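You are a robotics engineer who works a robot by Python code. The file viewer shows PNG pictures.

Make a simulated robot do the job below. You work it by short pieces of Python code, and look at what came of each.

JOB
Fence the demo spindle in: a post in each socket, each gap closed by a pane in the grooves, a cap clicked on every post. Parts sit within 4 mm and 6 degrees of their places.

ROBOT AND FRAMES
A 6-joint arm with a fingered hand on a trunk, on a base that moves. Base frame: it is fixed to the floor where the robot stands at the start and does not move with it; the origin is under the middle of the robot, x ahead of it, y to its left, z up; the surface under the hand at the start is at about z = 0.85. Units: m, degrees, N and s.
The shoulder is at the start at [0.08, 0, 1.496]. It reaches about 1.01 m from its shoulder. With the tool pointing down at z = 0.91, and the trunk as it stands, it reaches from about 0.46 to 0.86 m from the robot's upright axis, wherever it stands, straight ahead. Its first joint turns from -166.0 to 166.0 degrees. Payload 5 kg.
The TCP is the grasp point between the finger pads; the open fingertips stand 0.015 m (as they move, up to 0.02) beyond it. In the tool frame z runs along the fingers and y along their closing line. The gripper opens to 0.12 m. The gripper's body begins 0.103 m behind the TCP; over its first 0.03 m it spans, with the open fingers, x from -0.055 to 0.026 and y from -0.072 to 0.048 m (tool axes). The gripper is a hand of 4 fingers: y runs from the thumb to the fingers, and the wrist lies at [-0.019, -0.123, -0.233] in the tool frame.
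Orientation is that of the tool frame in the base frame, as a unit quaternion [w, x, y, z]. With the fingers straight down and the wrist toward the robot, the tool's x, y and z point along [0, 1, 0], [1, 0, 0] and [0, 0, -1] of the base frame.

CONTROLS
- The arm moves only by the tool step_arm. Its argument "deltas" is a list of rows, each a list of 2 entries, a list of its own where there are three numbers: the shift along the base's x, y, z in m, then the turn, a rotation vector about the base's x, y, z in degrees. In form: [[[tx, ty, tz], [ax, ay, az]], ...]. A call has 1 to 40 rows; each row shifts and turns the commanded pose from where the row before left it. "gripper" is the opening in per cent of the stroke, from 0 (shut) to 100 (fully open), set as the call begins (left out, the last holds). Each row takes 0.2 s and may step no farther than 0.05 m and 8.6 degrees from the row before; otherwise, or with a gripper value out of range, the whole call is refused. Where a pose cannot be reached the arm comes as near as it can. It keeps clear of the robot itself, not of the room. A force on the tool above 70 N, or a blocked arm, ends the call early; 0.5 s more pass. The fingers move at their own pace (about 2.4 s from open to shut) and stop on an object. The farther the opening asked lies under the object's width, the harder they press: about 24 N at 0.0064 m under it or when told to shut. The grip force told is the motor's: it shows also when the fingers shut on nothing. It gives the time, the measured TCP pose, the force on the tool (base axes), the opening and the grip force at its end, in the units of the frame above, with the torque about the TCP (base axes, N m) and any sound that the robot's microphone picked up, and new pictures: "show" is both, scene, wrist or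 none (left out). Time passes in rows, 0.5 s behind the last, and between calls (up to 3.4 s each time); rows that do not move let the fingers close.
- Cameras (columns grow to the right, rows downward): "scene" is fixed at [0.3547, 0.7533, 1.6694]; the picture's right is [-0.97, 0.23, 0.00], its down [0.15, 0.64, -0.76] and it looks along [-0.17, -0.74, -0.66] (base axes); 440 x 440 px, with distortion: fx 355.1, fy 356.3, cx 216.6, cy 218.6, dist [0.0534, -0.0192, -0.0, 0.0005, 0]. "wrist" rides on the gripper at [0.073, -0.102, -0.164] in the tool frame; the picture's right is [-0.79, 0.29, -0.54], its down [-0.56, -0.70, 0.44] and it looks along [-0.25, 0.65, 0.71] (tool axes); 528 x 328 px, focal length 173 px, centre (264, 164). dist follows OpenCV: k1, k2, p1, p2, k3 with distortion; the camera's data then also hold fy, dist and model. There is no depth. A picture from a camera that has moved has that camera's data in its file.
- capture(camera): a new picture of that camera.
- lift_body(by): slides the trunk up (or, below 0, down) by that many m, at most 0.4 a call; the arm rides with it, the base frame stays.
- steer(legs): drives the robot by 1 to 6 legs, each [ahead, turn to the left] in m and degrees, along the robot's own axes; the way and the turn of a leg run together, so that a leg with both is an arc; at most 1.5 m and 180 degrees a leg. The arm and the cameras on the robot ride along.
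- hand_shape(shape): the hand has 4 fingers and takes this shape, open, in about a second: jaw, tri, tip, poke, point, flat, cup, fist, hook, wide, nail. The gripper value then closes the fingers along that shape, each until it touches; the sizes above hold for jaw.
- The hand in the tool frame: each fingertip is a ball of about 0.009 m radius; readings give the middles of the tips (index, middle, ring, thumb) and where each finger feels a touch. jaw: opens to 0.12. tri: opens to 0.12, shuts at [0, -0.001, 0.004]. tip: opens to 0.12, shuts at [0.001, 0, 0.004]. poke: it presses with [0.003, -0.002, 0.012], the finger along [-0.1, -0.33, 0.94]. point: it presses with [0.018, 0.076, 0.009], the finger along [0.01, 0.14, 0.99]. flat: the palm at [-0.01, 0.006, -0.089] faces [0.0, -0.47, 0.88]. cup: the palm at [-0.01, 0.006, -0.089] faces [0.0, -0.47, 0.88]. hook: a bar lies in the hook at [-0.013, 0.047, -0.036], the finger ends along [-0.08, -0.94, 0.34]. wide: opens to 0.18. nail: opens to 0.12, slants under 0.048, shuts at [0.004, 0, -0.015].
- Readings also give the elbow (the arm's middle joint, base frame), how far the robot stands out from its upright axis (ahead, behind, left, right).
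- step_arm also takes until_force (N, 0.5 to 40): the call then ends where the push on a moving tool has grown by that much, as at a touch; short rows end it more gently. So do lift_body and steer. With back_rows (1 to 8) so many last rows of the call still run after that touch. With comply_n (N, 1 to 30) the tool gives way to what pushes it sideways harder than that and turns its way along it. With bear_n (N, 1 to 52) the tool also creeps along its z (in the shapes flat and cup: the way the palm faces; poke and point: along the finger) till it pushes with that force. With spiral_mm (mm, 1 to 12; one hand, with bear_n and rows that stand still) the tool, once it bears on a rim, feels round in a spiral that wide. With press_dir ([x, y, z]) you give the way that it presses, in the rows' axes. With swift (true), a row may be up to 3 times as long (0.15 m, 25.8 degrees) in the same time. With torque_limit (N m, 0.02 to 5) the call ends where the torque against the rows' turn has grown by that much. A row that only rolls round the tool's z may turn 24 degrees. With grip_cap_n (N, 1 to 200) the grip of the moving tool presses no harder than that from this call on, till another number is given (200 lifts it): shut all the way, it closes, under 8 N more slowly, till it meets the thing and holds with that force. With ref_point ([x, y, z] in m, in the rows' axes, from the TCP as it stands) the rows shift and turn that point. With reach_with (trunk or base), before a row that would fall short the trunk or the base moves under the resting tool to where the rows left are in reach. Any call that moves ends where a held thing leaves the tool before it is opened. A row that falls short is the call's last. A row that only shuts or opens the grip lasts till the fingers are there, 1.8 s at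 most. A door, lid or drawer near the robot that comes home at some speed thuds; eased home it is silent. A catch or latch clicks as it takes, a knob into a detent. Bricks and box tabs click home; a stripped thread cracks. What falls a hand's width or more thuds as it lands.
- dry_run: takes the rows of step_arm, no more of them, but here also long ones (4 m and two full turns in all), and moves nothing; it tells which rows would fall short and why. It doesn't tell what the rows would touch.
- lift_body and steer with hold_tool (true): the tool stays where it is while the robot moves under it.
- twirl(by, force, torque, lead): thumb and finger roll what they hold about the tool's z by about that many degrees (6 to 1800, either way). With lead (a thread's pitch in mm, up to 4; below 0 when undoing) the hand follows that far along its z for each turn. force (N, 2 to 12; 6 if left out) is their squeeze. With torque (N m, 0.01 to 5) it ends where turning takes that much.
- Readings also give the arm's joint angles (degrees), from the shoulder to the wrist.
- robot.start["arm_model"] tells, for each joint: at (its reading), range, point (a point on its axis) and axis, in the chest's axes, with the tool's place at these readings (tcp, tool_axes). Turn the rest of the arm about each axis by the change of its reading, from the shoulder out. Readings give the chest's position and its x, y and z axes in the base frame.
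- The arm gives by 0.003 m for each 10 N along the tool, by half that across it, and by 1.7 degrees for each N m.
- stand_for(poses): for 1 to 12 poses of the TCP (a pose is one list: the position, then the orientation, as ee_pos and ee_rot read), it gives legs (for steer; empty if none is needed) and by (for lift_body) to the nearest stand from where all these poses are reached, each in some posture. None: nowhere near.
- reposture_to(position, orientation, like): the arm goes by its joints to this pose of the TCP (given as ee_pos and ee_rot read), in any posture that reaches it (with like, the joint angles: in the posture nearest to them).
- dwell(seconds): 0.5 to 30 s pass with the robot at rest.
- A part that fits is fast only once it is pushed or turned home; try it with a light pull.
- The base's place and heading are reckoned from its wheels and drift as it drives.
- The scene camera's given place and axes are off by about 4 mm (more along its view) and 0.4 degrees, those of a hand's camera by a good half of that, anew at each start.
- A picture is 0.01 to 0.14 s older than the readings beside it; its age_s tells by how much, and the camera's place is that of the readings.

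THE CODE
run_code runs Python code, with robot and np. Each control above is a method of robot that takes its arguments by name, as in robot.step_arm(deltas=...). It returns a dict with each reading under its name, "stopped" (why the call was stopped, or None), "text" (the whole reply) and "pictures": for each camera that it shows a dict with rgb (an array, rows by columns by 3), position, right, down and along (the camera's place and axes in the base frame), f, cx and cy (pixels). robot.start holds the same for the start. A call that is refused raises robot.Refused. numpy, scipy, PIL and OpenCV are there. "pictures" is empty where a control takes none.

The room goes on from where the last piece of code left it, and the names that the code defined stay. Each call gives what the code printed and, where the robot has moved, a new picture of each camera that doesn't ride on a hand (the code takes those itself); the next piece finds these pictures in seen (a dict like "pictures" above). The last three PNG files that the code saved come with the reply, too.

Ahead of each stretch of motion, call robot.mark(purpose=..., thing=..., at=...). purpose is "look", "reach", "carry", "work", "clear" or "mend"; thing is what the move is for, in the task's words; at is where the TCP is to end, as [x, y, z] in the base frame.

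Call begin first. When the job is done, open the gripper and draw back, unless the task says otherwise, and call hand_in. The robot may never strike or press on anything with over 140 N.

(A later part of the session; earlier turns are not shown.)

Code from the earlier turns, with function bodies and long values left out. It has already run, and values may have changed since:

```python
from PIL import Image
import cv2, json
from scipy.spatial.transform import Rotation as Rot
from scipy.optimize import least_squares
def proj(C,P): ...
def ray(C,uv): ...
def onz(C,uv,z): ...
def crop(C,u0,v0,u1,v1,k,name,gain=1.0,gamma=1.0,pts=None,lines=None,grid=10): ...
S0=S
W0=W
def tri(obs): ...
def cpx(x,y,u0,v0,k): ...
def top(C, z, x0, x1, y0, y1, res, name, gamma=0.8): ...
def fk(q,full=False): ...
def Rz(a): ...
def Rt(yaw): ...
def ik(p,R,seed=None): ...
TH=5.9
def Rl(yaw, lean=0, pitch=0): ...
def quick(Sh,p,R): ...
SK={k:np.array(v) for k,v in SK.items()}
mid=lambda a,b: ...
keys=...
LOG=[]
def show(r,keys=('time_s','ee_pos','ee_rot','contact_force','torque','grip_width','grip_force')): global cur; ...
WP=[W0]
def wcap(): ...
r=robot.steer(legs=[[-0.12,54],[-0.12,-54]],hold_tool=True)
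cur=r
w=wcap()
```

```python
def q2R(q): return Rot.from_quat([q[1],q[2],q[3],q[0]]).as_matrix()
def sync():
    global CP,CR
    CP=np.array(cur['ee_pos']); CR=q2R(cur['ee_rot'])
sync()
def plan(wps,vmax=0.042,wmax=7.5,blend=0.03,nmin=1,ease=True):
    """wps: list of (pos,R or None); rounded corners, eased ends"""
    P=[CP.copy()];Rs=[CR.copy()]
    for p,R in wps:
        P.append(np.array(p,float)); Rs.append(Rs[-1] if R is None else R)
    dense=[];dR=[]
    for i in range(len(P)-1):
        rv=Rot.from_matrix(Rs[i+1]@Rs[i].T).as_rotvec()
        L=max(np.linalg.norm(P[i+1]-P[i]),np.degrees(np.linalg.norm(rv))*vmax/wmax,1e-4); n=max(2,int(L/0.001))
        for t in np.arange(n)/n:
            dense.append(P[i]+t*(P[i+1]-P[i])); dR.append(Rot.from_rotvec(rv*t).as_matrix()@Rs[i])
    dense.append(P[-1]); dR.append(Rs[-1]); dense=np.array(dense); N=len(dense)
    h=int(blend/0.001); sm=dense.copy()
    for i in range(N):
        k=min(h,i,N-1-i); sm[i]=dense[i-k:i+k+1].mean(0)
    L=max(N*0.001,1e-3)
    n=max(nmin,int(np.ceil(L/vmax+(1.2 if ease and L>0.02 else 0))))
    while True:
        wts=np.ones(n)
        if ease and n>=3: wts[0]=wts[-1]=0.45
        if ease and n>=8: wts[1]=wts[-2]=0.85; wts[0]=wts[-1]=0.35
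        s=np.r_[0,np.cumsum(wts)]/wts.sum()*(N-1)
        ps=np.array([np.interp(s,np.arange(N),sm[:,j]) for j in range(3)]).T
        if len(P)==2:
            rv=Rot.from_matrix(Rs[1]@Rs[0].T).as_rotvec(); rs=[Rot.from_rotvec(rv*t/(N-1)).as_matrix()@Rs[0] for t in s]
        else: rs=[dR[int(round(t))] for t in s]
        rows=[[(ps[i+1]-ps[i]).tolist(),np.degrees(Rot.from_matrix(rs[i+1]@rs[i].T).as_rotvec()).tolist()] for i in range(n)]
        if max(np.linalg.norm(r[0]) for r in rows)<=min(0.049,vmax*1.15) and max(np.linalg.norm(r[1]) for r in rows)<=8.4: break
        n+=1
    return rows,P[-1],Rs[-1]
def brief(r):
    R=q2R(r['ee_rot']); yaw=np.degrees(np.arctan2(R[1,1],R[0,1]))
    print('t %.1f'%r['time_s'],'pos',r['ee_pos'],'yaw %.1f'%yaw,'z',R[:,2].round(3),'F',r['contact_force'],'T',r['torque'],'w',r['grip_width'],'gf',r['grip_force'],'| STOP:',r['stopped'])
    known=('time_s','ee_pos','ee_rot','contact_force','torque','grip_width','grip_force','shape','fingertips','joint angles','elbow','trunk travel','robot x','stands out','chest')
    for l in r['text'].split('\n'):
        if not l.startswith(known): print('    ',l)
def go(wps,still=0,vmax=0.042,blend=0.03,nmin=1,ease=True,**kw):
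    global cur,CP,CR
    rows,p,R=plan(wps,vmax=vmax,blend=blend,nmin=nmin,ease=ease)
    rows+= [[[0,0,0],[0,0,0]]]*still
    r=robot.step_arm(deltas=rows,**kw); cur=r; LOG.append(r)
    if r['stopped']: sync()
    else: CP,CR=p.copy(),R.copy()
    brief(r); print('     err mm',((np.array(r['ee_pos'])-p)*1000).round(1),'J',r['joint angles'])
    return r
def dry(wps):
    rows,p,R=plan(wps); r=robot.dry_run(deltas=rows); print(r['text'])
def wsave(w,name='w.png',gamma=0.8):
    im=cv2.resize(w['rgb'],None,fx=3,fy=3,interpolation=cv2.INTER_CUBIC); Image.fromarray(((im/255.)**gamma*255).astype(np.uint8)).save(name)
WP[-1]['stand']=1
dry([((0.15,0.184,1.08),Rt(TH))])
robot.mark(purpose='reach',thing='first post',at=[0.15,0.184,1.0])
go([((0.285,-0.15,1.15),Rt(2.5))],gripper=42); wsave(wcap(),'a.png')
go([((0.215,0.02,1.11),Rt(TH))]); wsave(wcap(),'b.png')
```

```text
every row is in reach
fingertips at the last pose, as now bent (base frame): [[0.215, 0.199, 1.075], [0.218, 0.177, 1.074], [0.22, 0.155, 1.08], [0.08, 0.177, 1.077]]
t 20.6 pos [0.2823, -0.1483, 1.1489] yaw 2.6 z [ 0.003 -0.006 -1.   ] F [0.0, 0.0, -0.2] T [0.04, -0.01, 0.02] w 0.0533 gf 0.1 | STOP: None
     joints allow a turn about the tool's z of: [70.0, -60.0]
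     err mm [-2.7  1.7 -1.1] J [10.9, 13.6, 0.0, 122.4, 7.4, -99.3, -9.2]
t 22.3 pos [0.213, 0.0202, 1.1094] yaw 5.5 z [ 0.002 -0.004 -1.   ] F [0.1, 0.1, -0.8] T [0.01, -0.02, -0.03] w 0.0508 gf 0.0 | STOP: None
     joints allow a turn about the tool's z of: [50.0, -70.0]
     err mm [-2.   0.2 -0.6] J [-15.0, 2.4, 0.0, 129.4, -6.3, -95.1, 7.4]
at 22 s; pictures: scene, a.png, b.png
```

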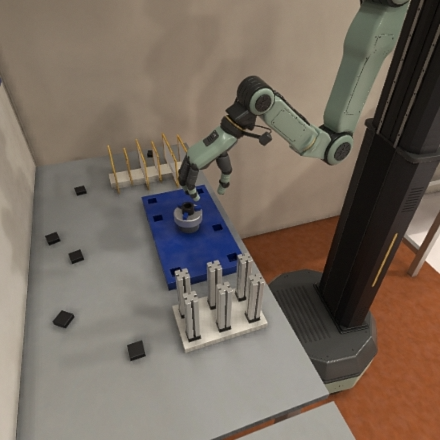

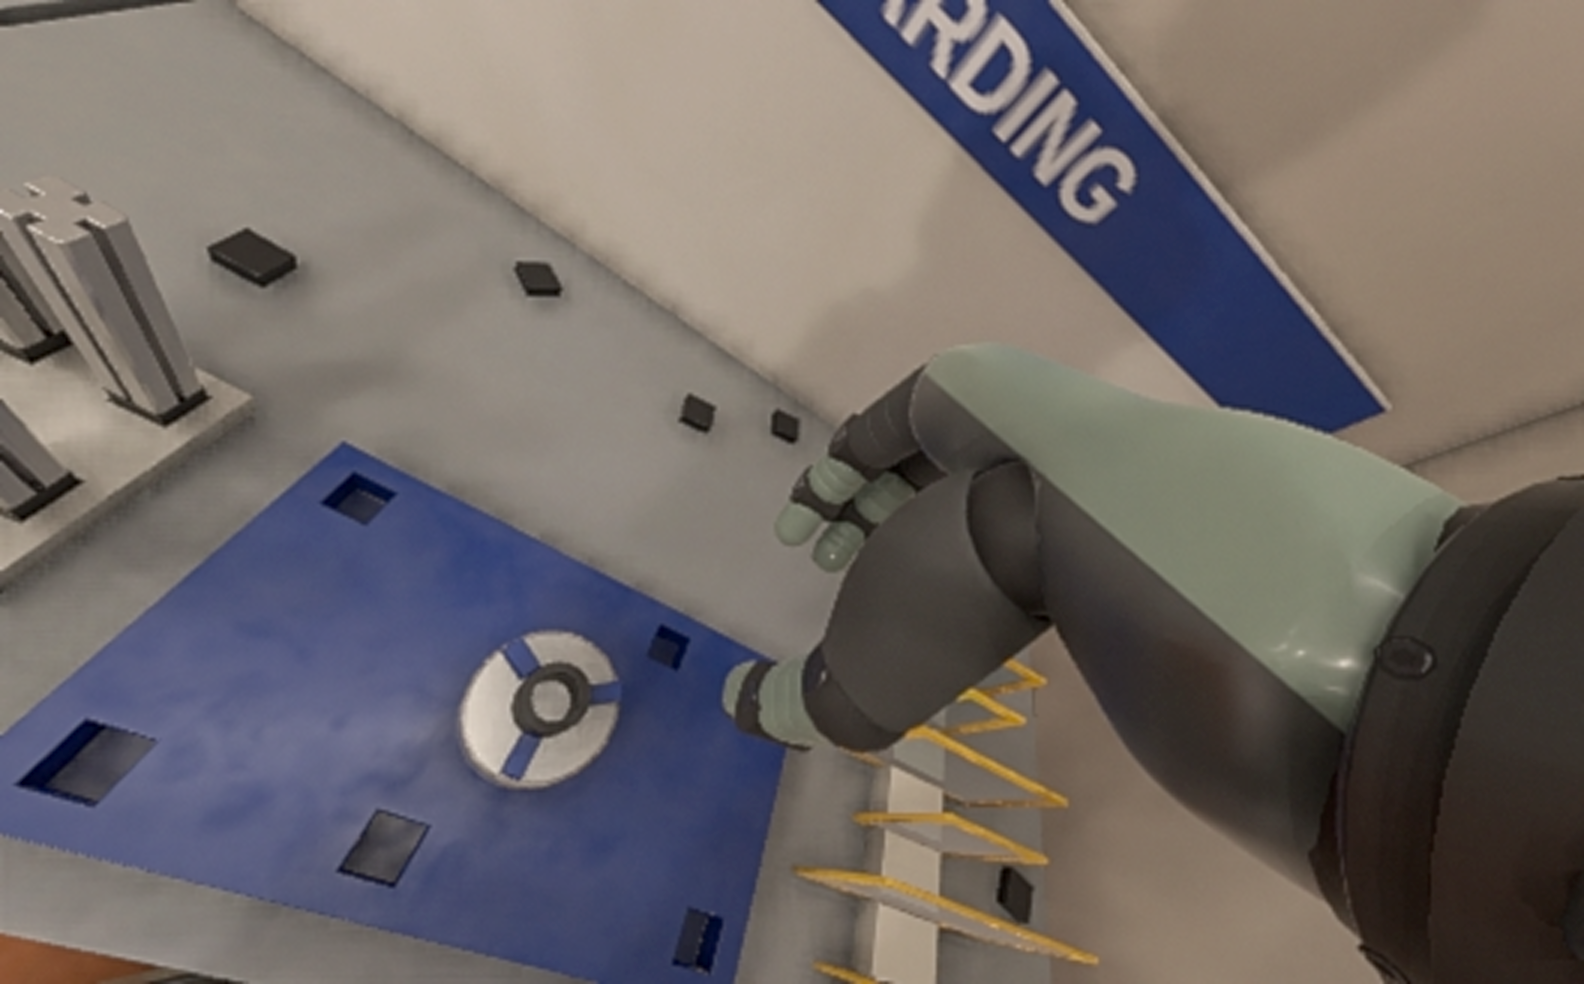

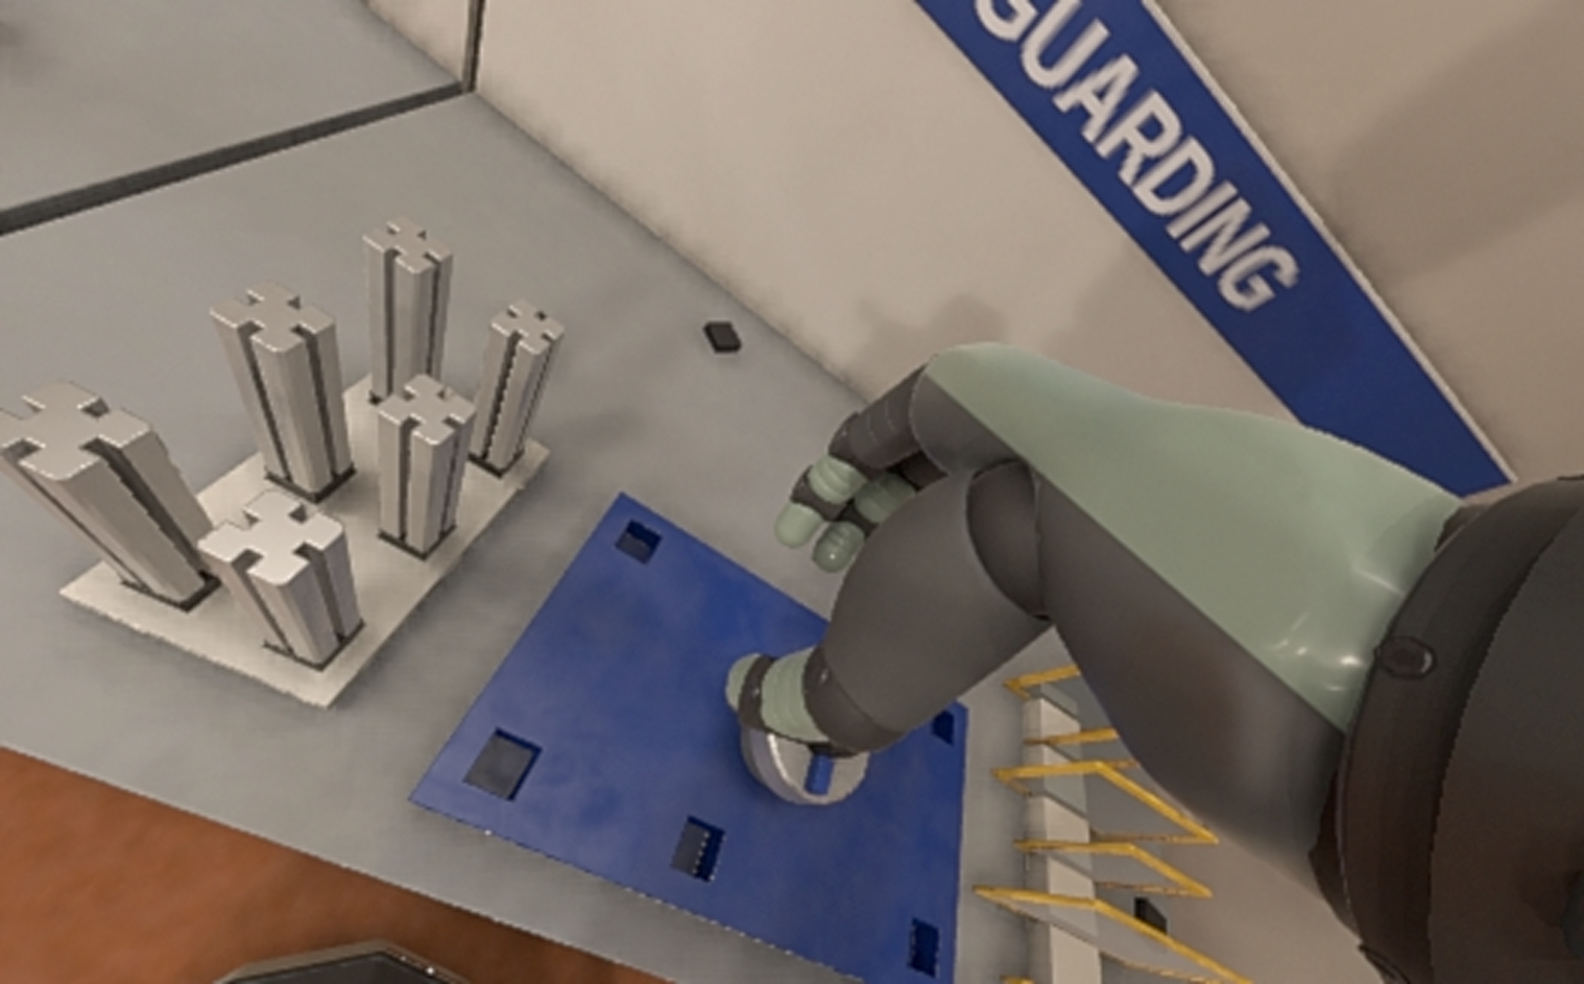

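```python
w=WP[-1]
crop(w,0,60,200,245,6,'a.png',gamma=0.9)
a=top(WP[-2],0.88,0.08,0.42,-0.36,0.14,0.0005,None); b=top(WP[-1],0.88,0.08,0.42,-0.36,0.14,0.0005,None)
Image.fromarray(np.vstack([a,b])).save('b.png')
a=top(w,1.02,0.11,0.34,0.14,0.32,0.0003,None); b=top(S0,1.02,0.11,0.34,0.14,0.32,0.0003,None)
Image.fromarray(np.hstack([a,b])).save('c.png')
```

```text
at 22 s; pictures: a.png, b.png, c.png
```

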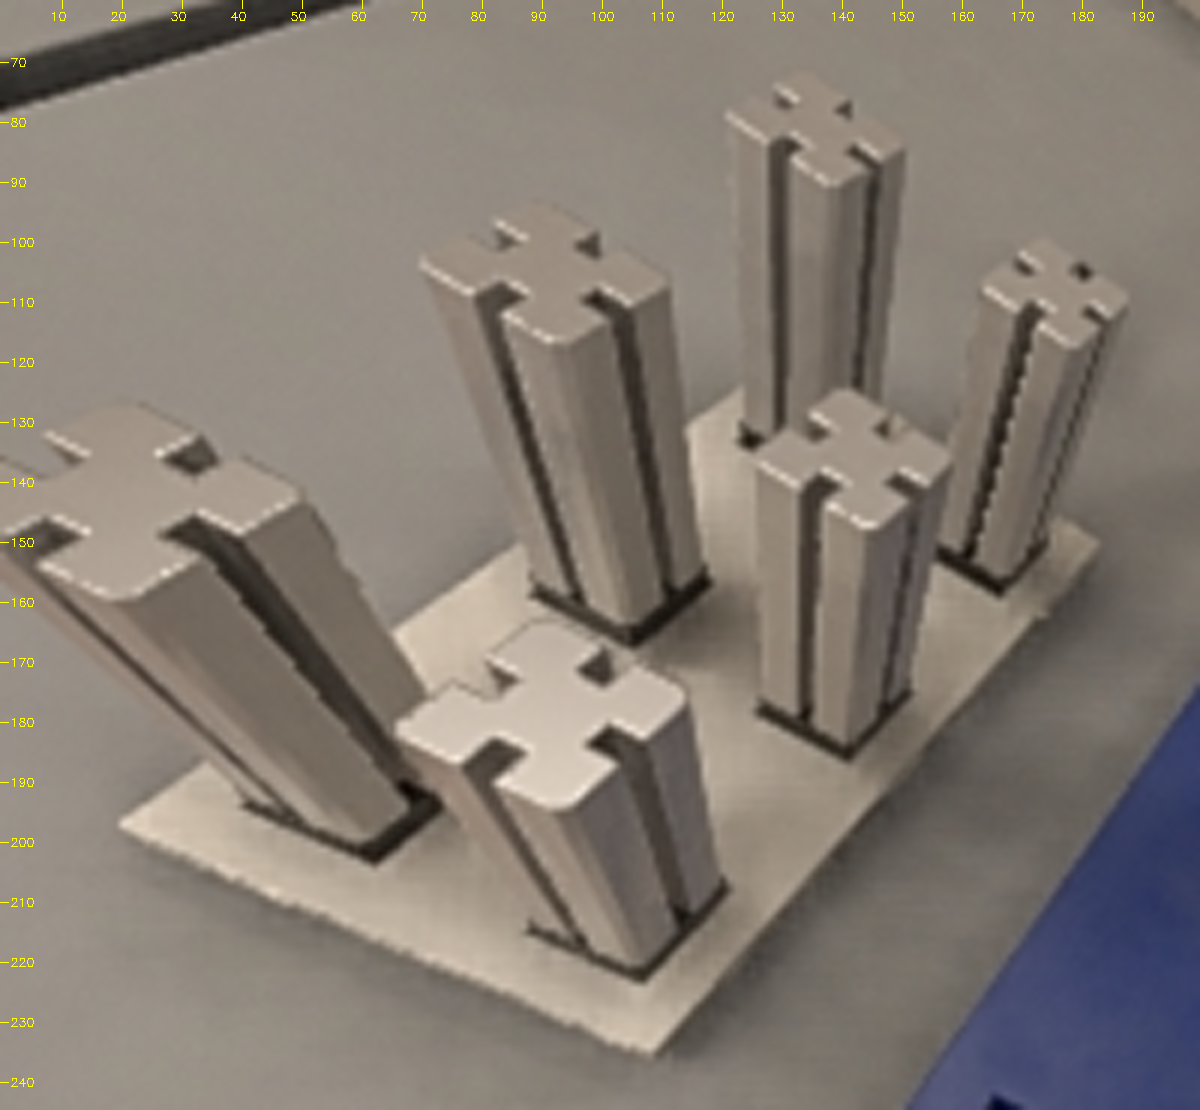

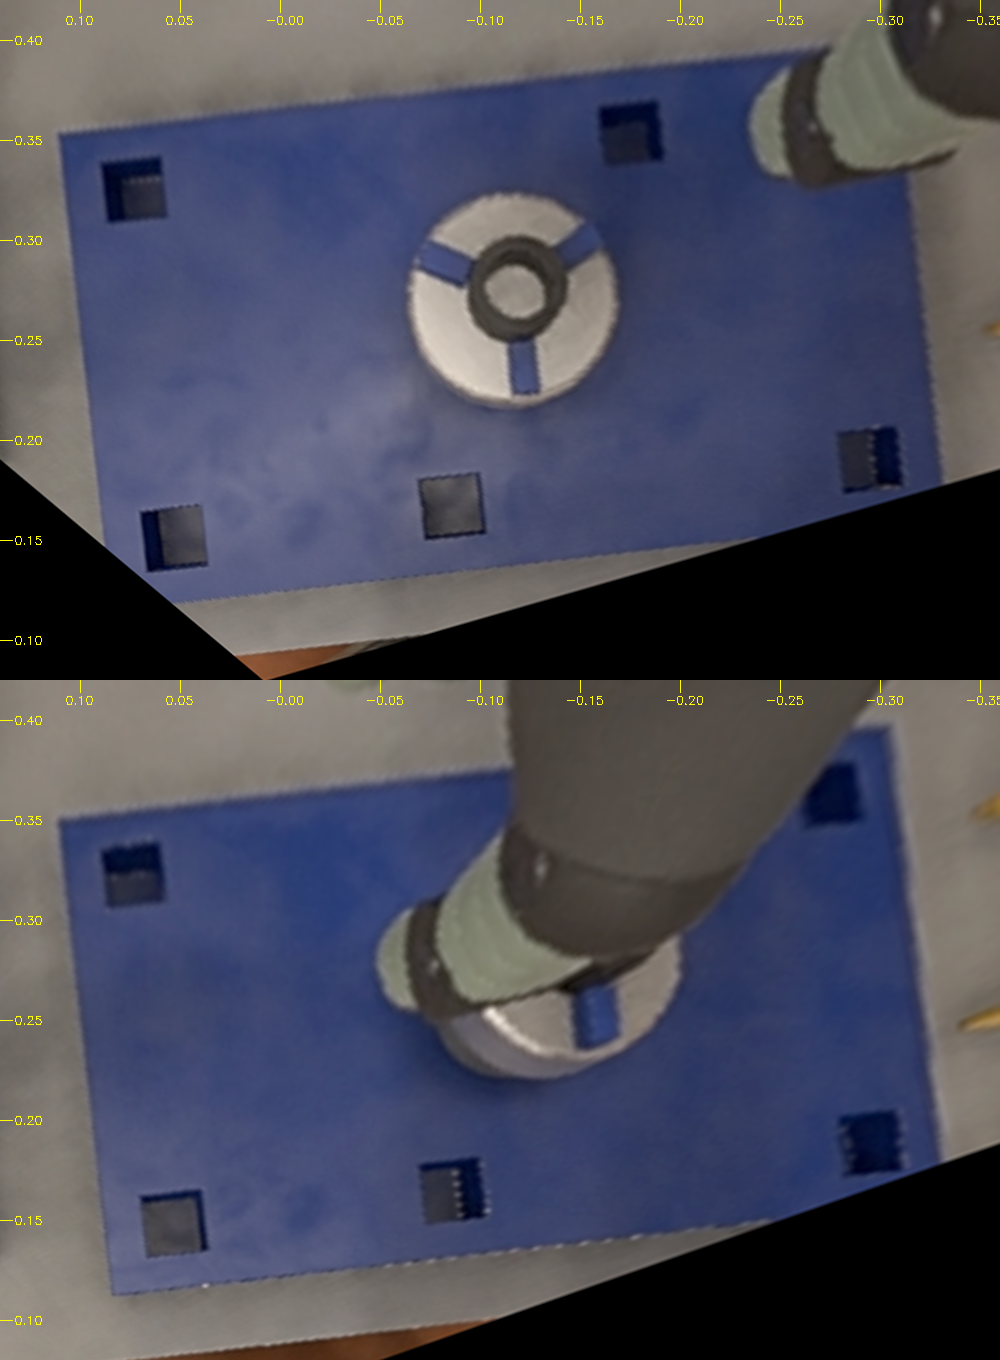

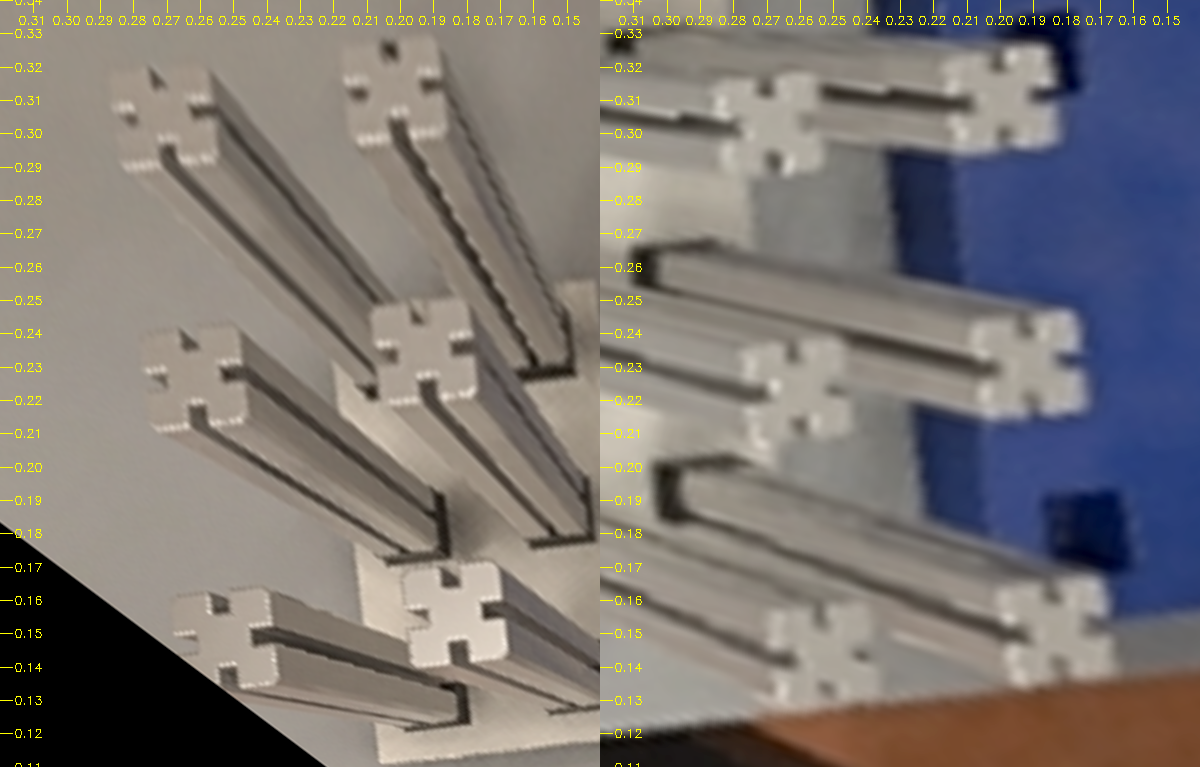

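```python
from scipy.ndimage import map_coordinates, gaussian_filter1d
def camR(C): return np.stack([C['right'],C['down'],C['along']],1)
def orth(M):
    u,s,v=np.linalg.svd(M); return u@v
def mkcam(C,pos,R):
    D=dict(C); D['position']=pos; D['right'],D['down'],D['along']=R[:,0],R[:,1],R[:,2]; return D
def adj(C,mount=None,world=None,piv=None):
    pos=C['position'].copy(); R=orth(camR(C))
    if mount is not None:
        pos=pos+R@mount[:3]; R=R@Rot.from_rotvec(mount[3:]).as_matrix()
    if world is not None:
        Q=Rot.from_rotvec(world[3:]).as_matrix(); piv=C['position'] if piv is None else piv
        pos=piv+Q@(pos-piv)+world[:3]; R=Q@R
    return mkcam(C,pos,R)
def samp(img,q):
    return np.stack([map_coordinates(img[...,c],[q[...,1],q[...,0]],order=1,mode='nearest') for c in range(3)],-1)
def handmask(C):
    m=np.zeros(C['rgb'].shape[:2],np.uint8)
    if 'dist' in C: return m
    poly=np.array([(250,168),(262,150),(305,110),(335,110),(400,130),(528,150),(528,328),(440,328),(350,225),(300,256),(262,255),(225,280),(222,240),(236,210),(268,205),(262,192),(252,185)])
    cv2.fillPoly(m,[poly],1); return m
def edgepts(C,A,B,rng=2.5,step=1.5,trim=1.5,mask=None,minc=10,mode='peak',side=None):
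    """measure the picture edge near the projected 3D segment A-B; returns (t,uv)"""
    A=np.array(A);B=np.array(B)
    if ((A-C['position'])@C['along'])<0.03 or ((B-C['position'])@C['along'])<0.03: return []
    a,b=proj(C,[A,B]); L=np.linalg.norm(b-a)
    if L<2*trim+1: return []
    n=max(2,int((L-2*trim)/step)); n=min(n,40)
    ts=np.linspace(trim/L,1-trim/L,n); Pw=A+ts[:,None]*(B-A); q=proj(C,Pw)
    d=(b-a)/L; nr=np.array([-d[1],d[0]])
    if side is not None and (proj(C,side)[0]-(a+b)/2)@nr>0: nr=-nr   # nr points away from the reference side
    img=C.setdefault('_f',C['rgb'].astype(np.float32)); H,Wd=img.shape[:2]
    s=np.arange(-rng-1.5,rng+1.51,0.125); out=[]
    for t,p in zip(ts,q):
        if not(4<p[0]<Wd-5 and 4<p[1]<H-5): continue
        if mask is not None and mask[int(p[1]),int(p[0])]: continue
        pr=np.mean([samp(img,p+s[:,None]*nr+k*d) for k in(-.7,0,.7)],0)
        g=np.linalg.norm(gaussian_filter1d(pr,3.0,axis=0,order=1,mode='nearest'),axis=1)*8
        ok=np.abs(s)<=rng; gg=np.where(ok,g,0)
        pk=[i for i in range(1,len(s)-1) if ok[i] and g[i]>=g[i-1] and g[i]>g[i+1] and g[i]>max(minc,0.45*gg.max())]
        if not pk: continue
        i=pk[0] if mode=='first' else (min(pk,key=lambda i:abs(s[i])) if mode=='near' else max(pk,key=lambda i:g[i]))
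        lo=i;hi=i
        while lo>0 and g[lo-1]<g[lo] and g[lo-1]>0.6*g[i]: lo-=1
        while hi<len(s)-1 and g[hi+1]<g[hi] and g[hi+1]>0.6*g[i]: hi+=1
        ww=g[lo:hi+1]-0.6*g[i]; out.append((t,p+nr*(s[lo:hi+1]@ww/ww.sum())))
    return out
def eres(C,A,B,pts):
    t=np.array([p[0] for p in pts]); uv=np.array([p[1] for p in pts])
    q=proj(C,A+t[:,None]*(B-A)); q2=proj(C,A+(t[:,None]+0.01)*(B-A)); d=q2-q; d/=np.linalg.norm(d,axis=1)[:,None]
    return (uv-q)[:,0]*-d[:,1]+(uv-q)[:,1]*d[:,0]
SQ=np.array([[1,1],[-1,1],[-1,-1],[1,-1.]])
def sq(c,th,hx,hy,z): return np.c_[np.array(c)[:2]+(SQ*[hx,hy])@Rz(th)[:2,:2].T,np.full(4,z)]
# plate: x,y,theta,z,hx,hy,socket half, 6x(u,v)
def plate_socks(g): return {k:g[:2]+Rz(g[2])[:2,:2]@g[7+2*i:9+2*i] for i,k in enumerate('ABCDEF')}
def plate_edges(g):
    E=[]; c=sq(g[:2],g[2],g[4],g[5],g[3]); cen=c.mean(0)
    for i in range(4): E.append((c[i],c[(i+1)%4],cen,'P%d'%i))
    for k,s in plate_socks(g).items():
        c=sq(s,g[2],g[6],g[6],g[3]); cen=c.mean(0)
        for i in range(4): E.append((c[i],c[(i+1)%4],(c[i]+c[(i+1)%4])-cen,k+str(i)))
    return E
G=np.array([.255,-.111,6.2,.88,.118,.208,.0157, .0875,-.1745, .0875,-.0745, .0875,.1745, -.0875,.1745, -.0875,.035, -.0875,-.1745])
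def overlay(C,E,name,k=3,gamma=0.8,box=None):
    H,Wd=C['rgb'].shape[:2]; box=box or (0,0,Wd,H)
    return crop(C,*box,k,name,gamma=gamma,lines=[np.linspace(e[0],e[1],4) for e in E],grid=20 if k<6 else 10)
overlay(WP[3],plate_edges(G),'a.png');overlay(WP[4],plate_edges(G),'b.png');overlay(WP[2],plate_edges(G),'c.png');
for w in WP:
    p,q=w['ee']; R=q2R(q); print(R.T@(w['position']-p),(R.T@camR(w)).T.ravel())
```

```text
Traceback (most recent call last):
  File "code13", line 70, in <module>
    p,q=w['ee']; R=q2R(q); print(R.T@(w['position']-p),(R.T@camR(w)).T.ravel())
        ~^^^^^^
KeyError: 'ee'
at 22 s; pictures: a.png, b.png, c.png
```

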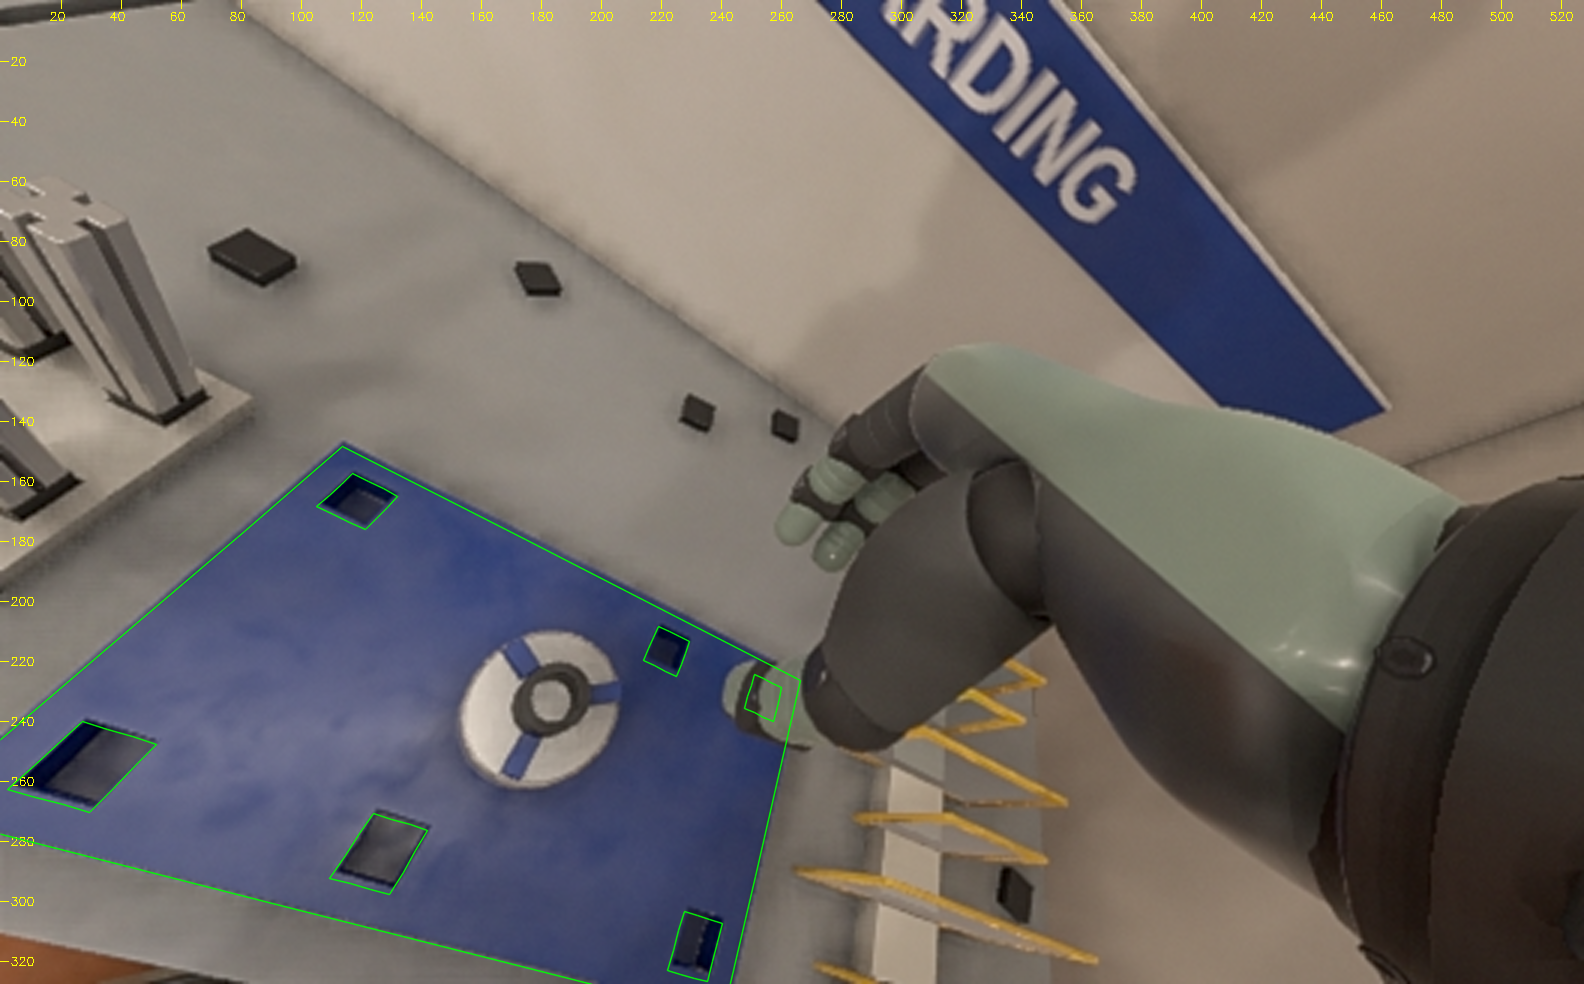

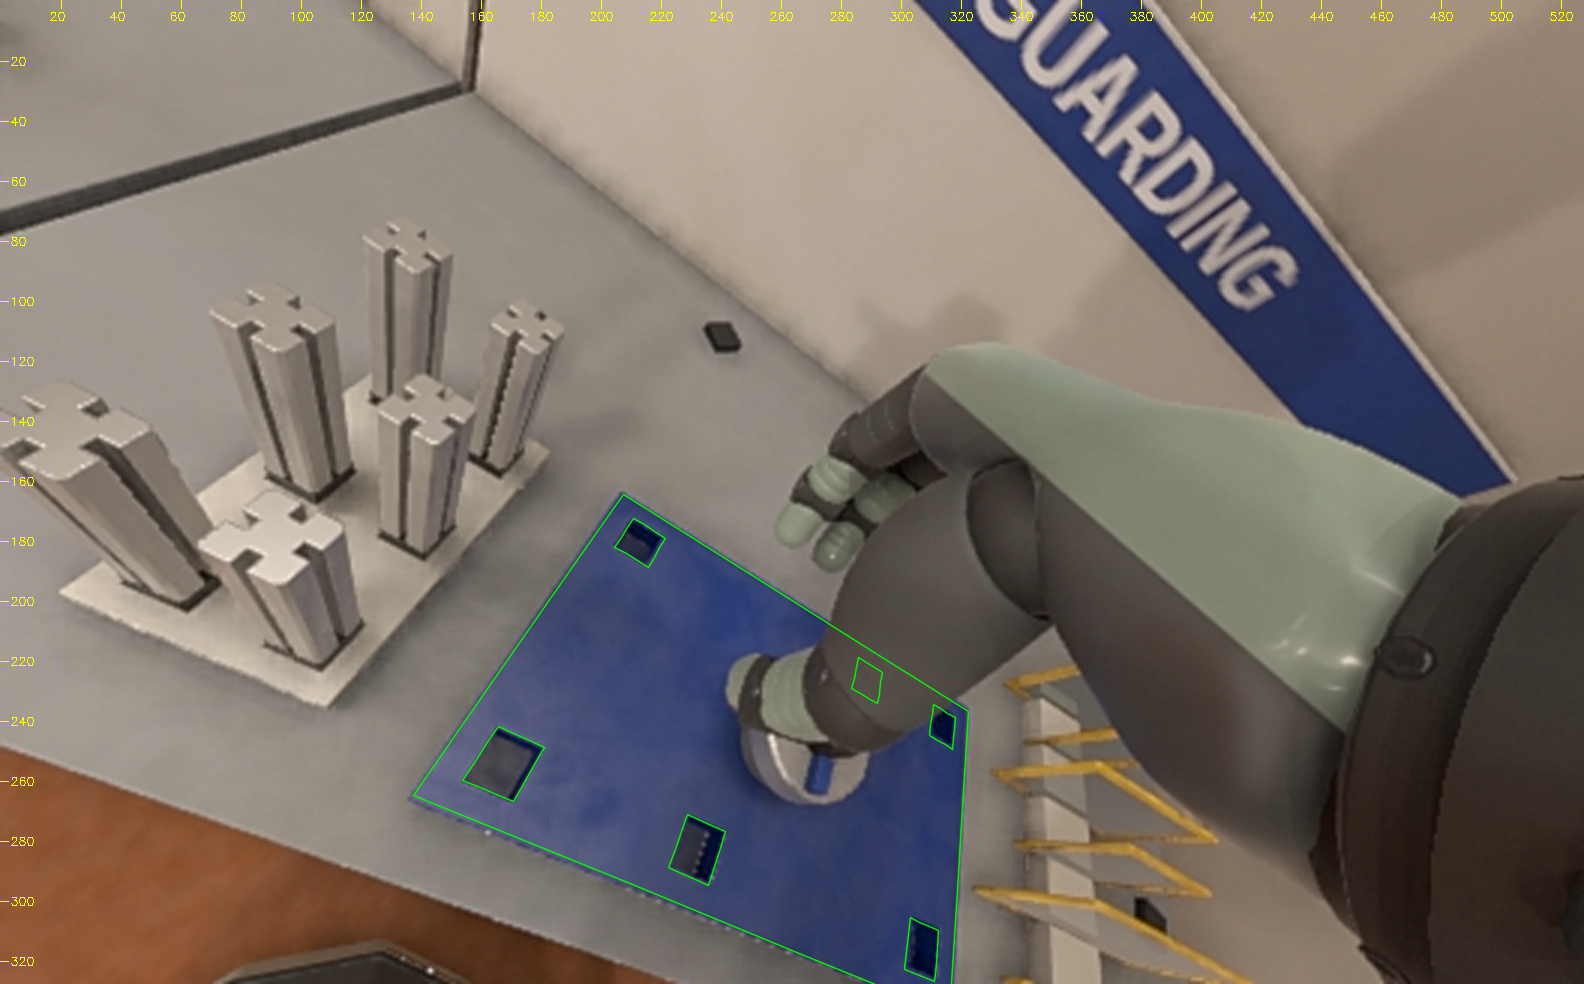

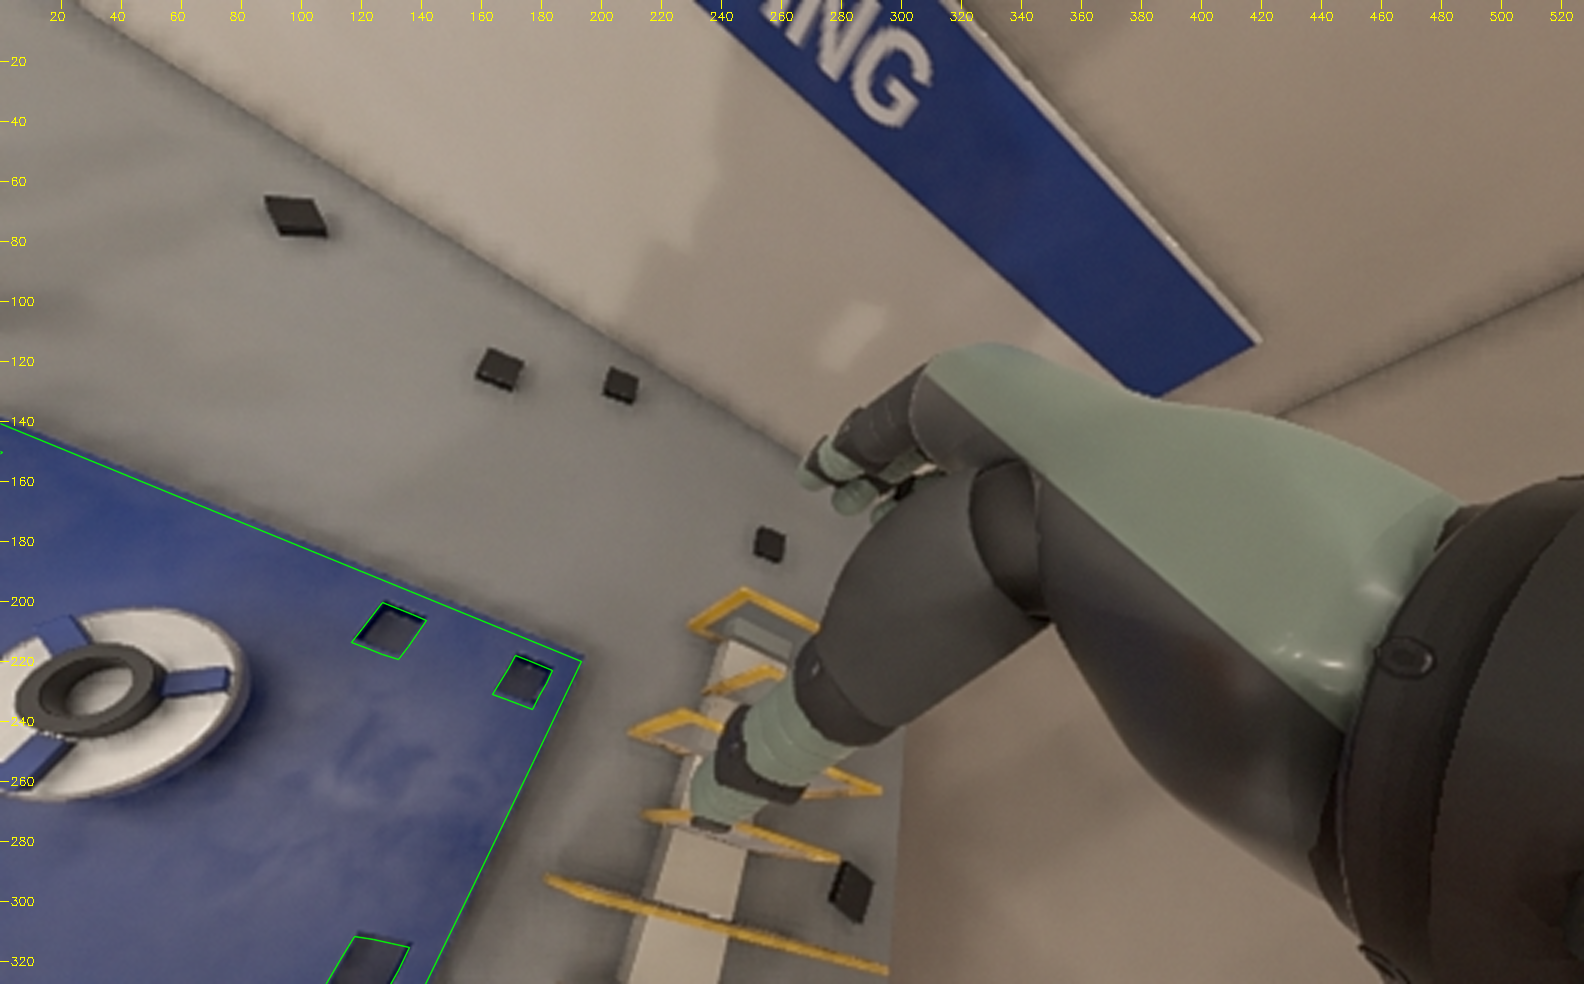

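```python
W0['ee']=(np.array(robot.start['ee_pos']),np.array(robot.start['ee_rot']))
for w in WP:
    p,q=w['ee']; R=q2R(q); print(R.T@(w['position']-p),(R.T@camR(w)).T.ravel())
def plate_socks(g):
    a,b,vB,vE=g[7:11]
    loc=dict(A=(a,-b),B=(a,vB),C=(a,b),D=(-a,b),E=(-a,vE),F=(-a,-b))
    return {k:g[:2]+Rz(g[2])[:2,:2]@np.array(v) for k,v in loc.items()}
G=np.array([.2555,-.1115,6.2,.88,.1195,.209,.0157,.0875,.1745,-.0745,.035])
MOUNT=np.zeros(6); PP=np.array([-.5,-.5])
def wc(w,dw=None,mount=None,pp=None):
    C=adj(w,MOUNT if mount is None else mount,dw); pp=PP if pp is None else pp
    C['cx']=w['cx']+pp[0];C['cy']=w['cy']+pp[1]; return C
def plate_meas(C,g,rng,mask,skip=()):
    M=[]
    for j,(A,B,ref,n) in enumerate(plate_edges(g)):
        if n[0] in skip: continue
        if n[0]=='P':
            out=(A+B)/2-ref
            if (C['position']-A)@out>0: continue   # side face seen: skip
            segs=[(t,t+.125) for t in np.arange(8)/8]; pts=[]
            for t0,t1 in segs:
                pts+=[(t0+t*(t1-t0),p) for t,p in edgepts(C,A+t0*(B-A),A+t1*(B-A),rng=rng,step=3,mask=mask,side=ref)]
        else: pts=edgepts(C,A,B,rng=rng,mask=mask,side=ref,mode='first',trim=2)
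        if len(pts)>=2: M.append((j,pts))
    return M
for w in WP: w['_f']=w['rgb'].astype(np.float32); w['dw']=np.zeros(6); w['skip']=()
WP[0]['old']=WP[1]['old']=True
HM=handmask(W0)
def bundle(views,iters=(3,2,1.5),verbose=True):
    global G,MOUNT,PP
    for rng in iters:
        Ms=[plate_meas(wc(w,w['dw']),G,rng,w.get('mask',HM),w['skip']) for w in views]
        def f(x,split=False):
            g=x[:11];m=x[11:17];pp=x[17:19];E=plate_edges(g);res=[];pri=[]
            for i,(w,M) in enumerate(zip(views,Ms)):
                dw=x[19+6*i:25+6*i];C=wc(w,dw,m,pp)
                res.append(np.concatenate([eres(C,E[j][0],E[j][1],pts) for j,pts in M]))
                pri.append(dw/(np.array([.02,.02,.0007,.002,.002,.02]) if w.get('old') else np.array([.0007]*3+[.002]*3)))
            if split: return res
            r=np.concatenate(res)/0.35; r=np.sign(r)*np.sqrt(2*np.log1p(r*r/2))*0.6
            return np.concatenate([r,*pri,m/np.array([.002]*3+[.004]*3),(pp+.25)/.4])
        x0=np.r_[G,MOUNT,PP,np.concatenate([w['dw'] for w in views])]
        sc=np.r_[[1e-3]*2,.1,[1e-3]*8,[1e-3]*6,.3,.3,[1e-3]*6*len(views)]
        r=least_squares(f,x0,x_scale=sc,max_nfev=25); x=r.x
        G,MOUNT,PP=x[:11].copy(),x[11:17].copy(),x[17:19].copy()
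        for i,w in enumerate(views): w['dw']=x[19+6*i:25+6*i].copy()
    if verbose:
        sd=np.sqrt(np.diag(np.linalg.inv(r.jac.T@r.jac)))
        print('G',G,'\nsd',sd[:11]);print('mount',MOUNT,sd[11:17],'pp',PP)
        for w,rr in zip(views,f(x,True)): print((w['dw'][:3]*1000).round(1),np.degrees(w['dw'][3:]).round(2),len(rr),np.median(np.abs(rr)).round(2))
        print(plate_socks(G))
# start the two pictures from before the S-curve with the drift seen
WP[0]['dw'][:2]=WP[1]['dw'][:2]=(0.008,0.004)
bundle(WP,iters=(4,3,2,1.5))
overlay(wc(WP[3],WP[3]['dw']),plate_edges(G),'a.png',k=5,box=(0,130,280,328));overlay(wc(WP[4],WP[4]['dw']),plate_edges(G),'b.png',k=6,box=(120,150,340,328));
```

```text
[ 0.0726 -0.1008 -0.1647] [-0.7879  0.2888 -0.5438 -0.5611 -0.7004  0.441  -0.2535  0.6526  0.714 ]
[ 0.0747 -0.1    -0.1638] [-0.7899  0.2881 -0.5414 -0.5585 -0.7025  0.4411 -0.2533  0.6508  0.7159]
[ 0.0739 -0.1016 -0.1637] [-0.7897  0.2864 -0.5426 -0.5588 -0.7009  0.4433 -0.2533  0.6533  0.7135]
[ 0.0739 -0.0991 -0.1633] [-0.7894  0.2844 -0.5439 -0.5583 -0.7009  0.444  -0.255   0.6542  0.712 ]
[ 0.0722 -0.1018 -0.1642] [-0.7901  0.289  -0.5406 -0.5597 -0.6997  0.444  -0.2501  0.6533  0.7146]
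G [ 0.2573 -0.1113  6.5928  0.8796  0.1204  0.2103  0.0156  0.0878  0.1754 -0.0754  0.0351] 
sd [0.0024 0.0023 0.1749 0.0028 0.0005 0.0009 0.0001 0.0004 0.0007 0.0004 0.0003]
mount [ 0.0001  0.0001  0.0001  0.0017 -0.0006 -0.0008] [0.002  0.002  0.002  0.0028 0.0023 0.0024] pp [-0.4055 -0.1422]
[9.1 7.  0.5] [ 0.02 -0.    0.08] 168 0.23
[ 7.3  4.4 -0.2] [-0.03  0.01  0.26] 171 0.12
[ 0.1 -0.1  0. ] [-0.04 -0.02  0.04] 167 0.13
[-0.6  0.1 -0.1] [0.02 0.07 0.02] 336 0.13
[ 0.4  0.  -0.1] [ 0.04 -0.07 -0.04] 135 0.11
{'A': array([ 0.3647, -0.2754]), 'B': array([ 0.3532, -0.1761]), 'C': array([0.3244, 0.073 ]), 'D': array([0.15  , 0.0529]), 'E': array([ 0.1661, -0.0864]), 'F': array([ 0.1902, -0.2955])}
at 22 s; pictures: a.png, b.png
```

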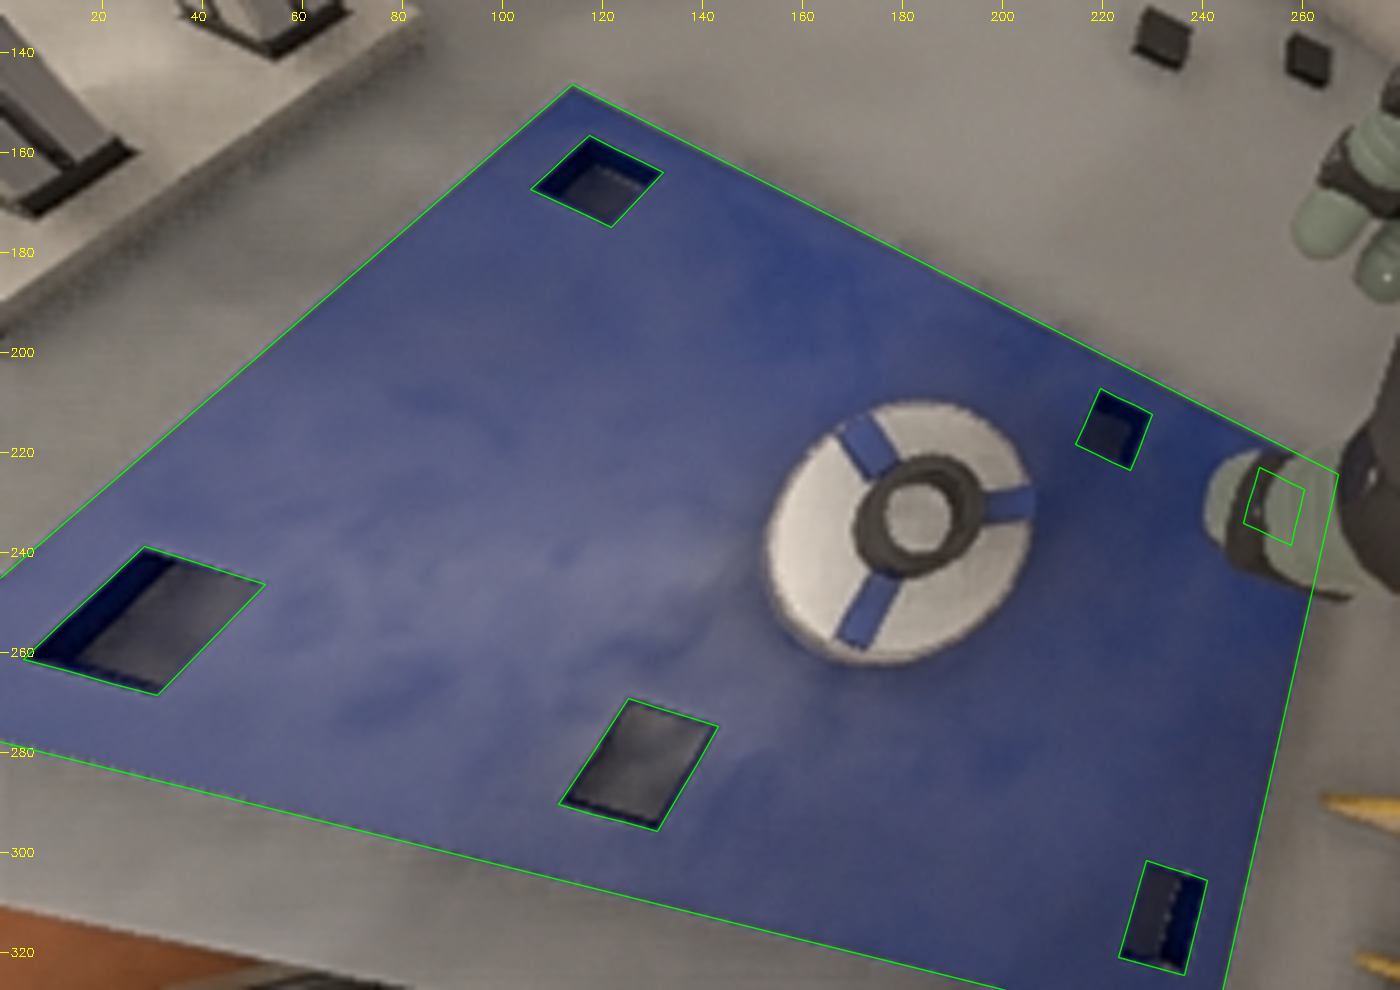

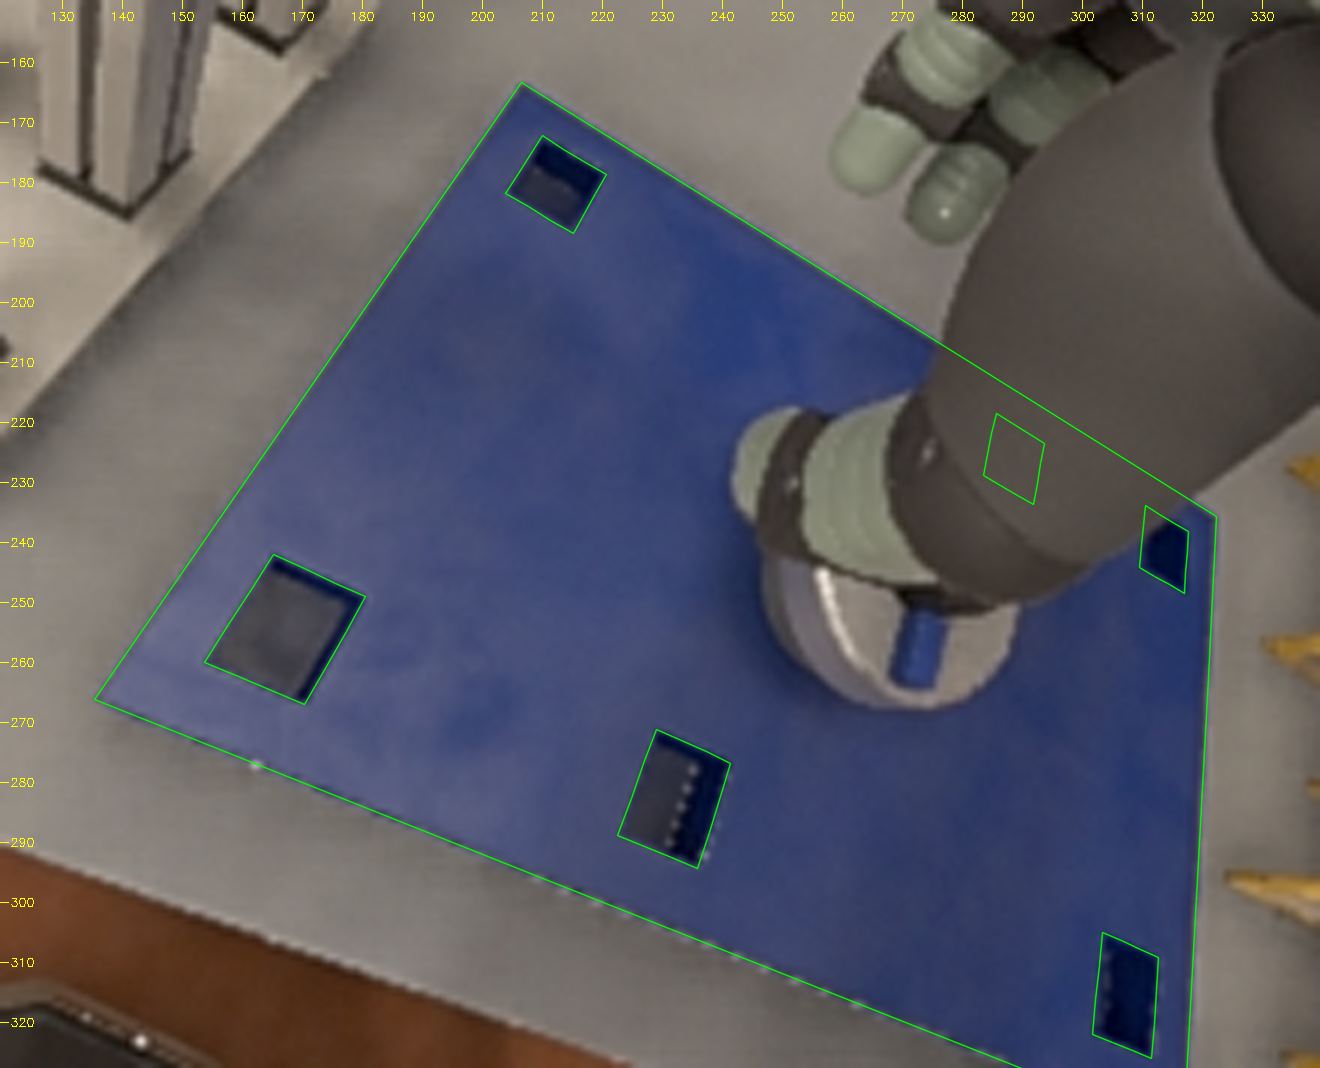

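```python
TH=6.6
go([((0.16,0.175,1.085),Rt(TH)),((0.156,0.181,1.065),Rt(TH))]); w=wcap()
w['_f']=w['rgb'].astype(np.float32); w['dw']=np.zeros(6); w['skip']=()
wsave(w,'a.png'); print(cur['fingertips'])
ims=[]
for z in (1.018,1.022):
    ims.append(np.hstack([top(wc(v),z,0.12,0.34,0.15,0.30,0.0003,None) for v in WP[-2:]]))
Image.fromarray(np.vstack(ims)).save('b.png')
```

```text
t 23.9 pos [0.1534, 0.1809, 1.0654] yaw 6.3 z [-0.001  0.001 -1.   ] F [0.8, 0.3, 0.2] T [0.0, 0.0, 0.02] w 0.0508 gf 0.0 | STOP: None
     joints allow a turn about the tool's z of: [40.0, -110.0]
     err mm [-2.6 -0.1  0.4] J [-42.5, 2.6, 0.0, 120.3, -21.1, -91.9, 30.2]
[[0.0079, 0.0341, 0.0048], [-0.0138, 0.0344, 0.0043], [-0.0364, 0.0355, 0.0003], [0.0005, -0.0353, 0.0037]]
at 24 s; pictures: scene, a.png, b.png
```

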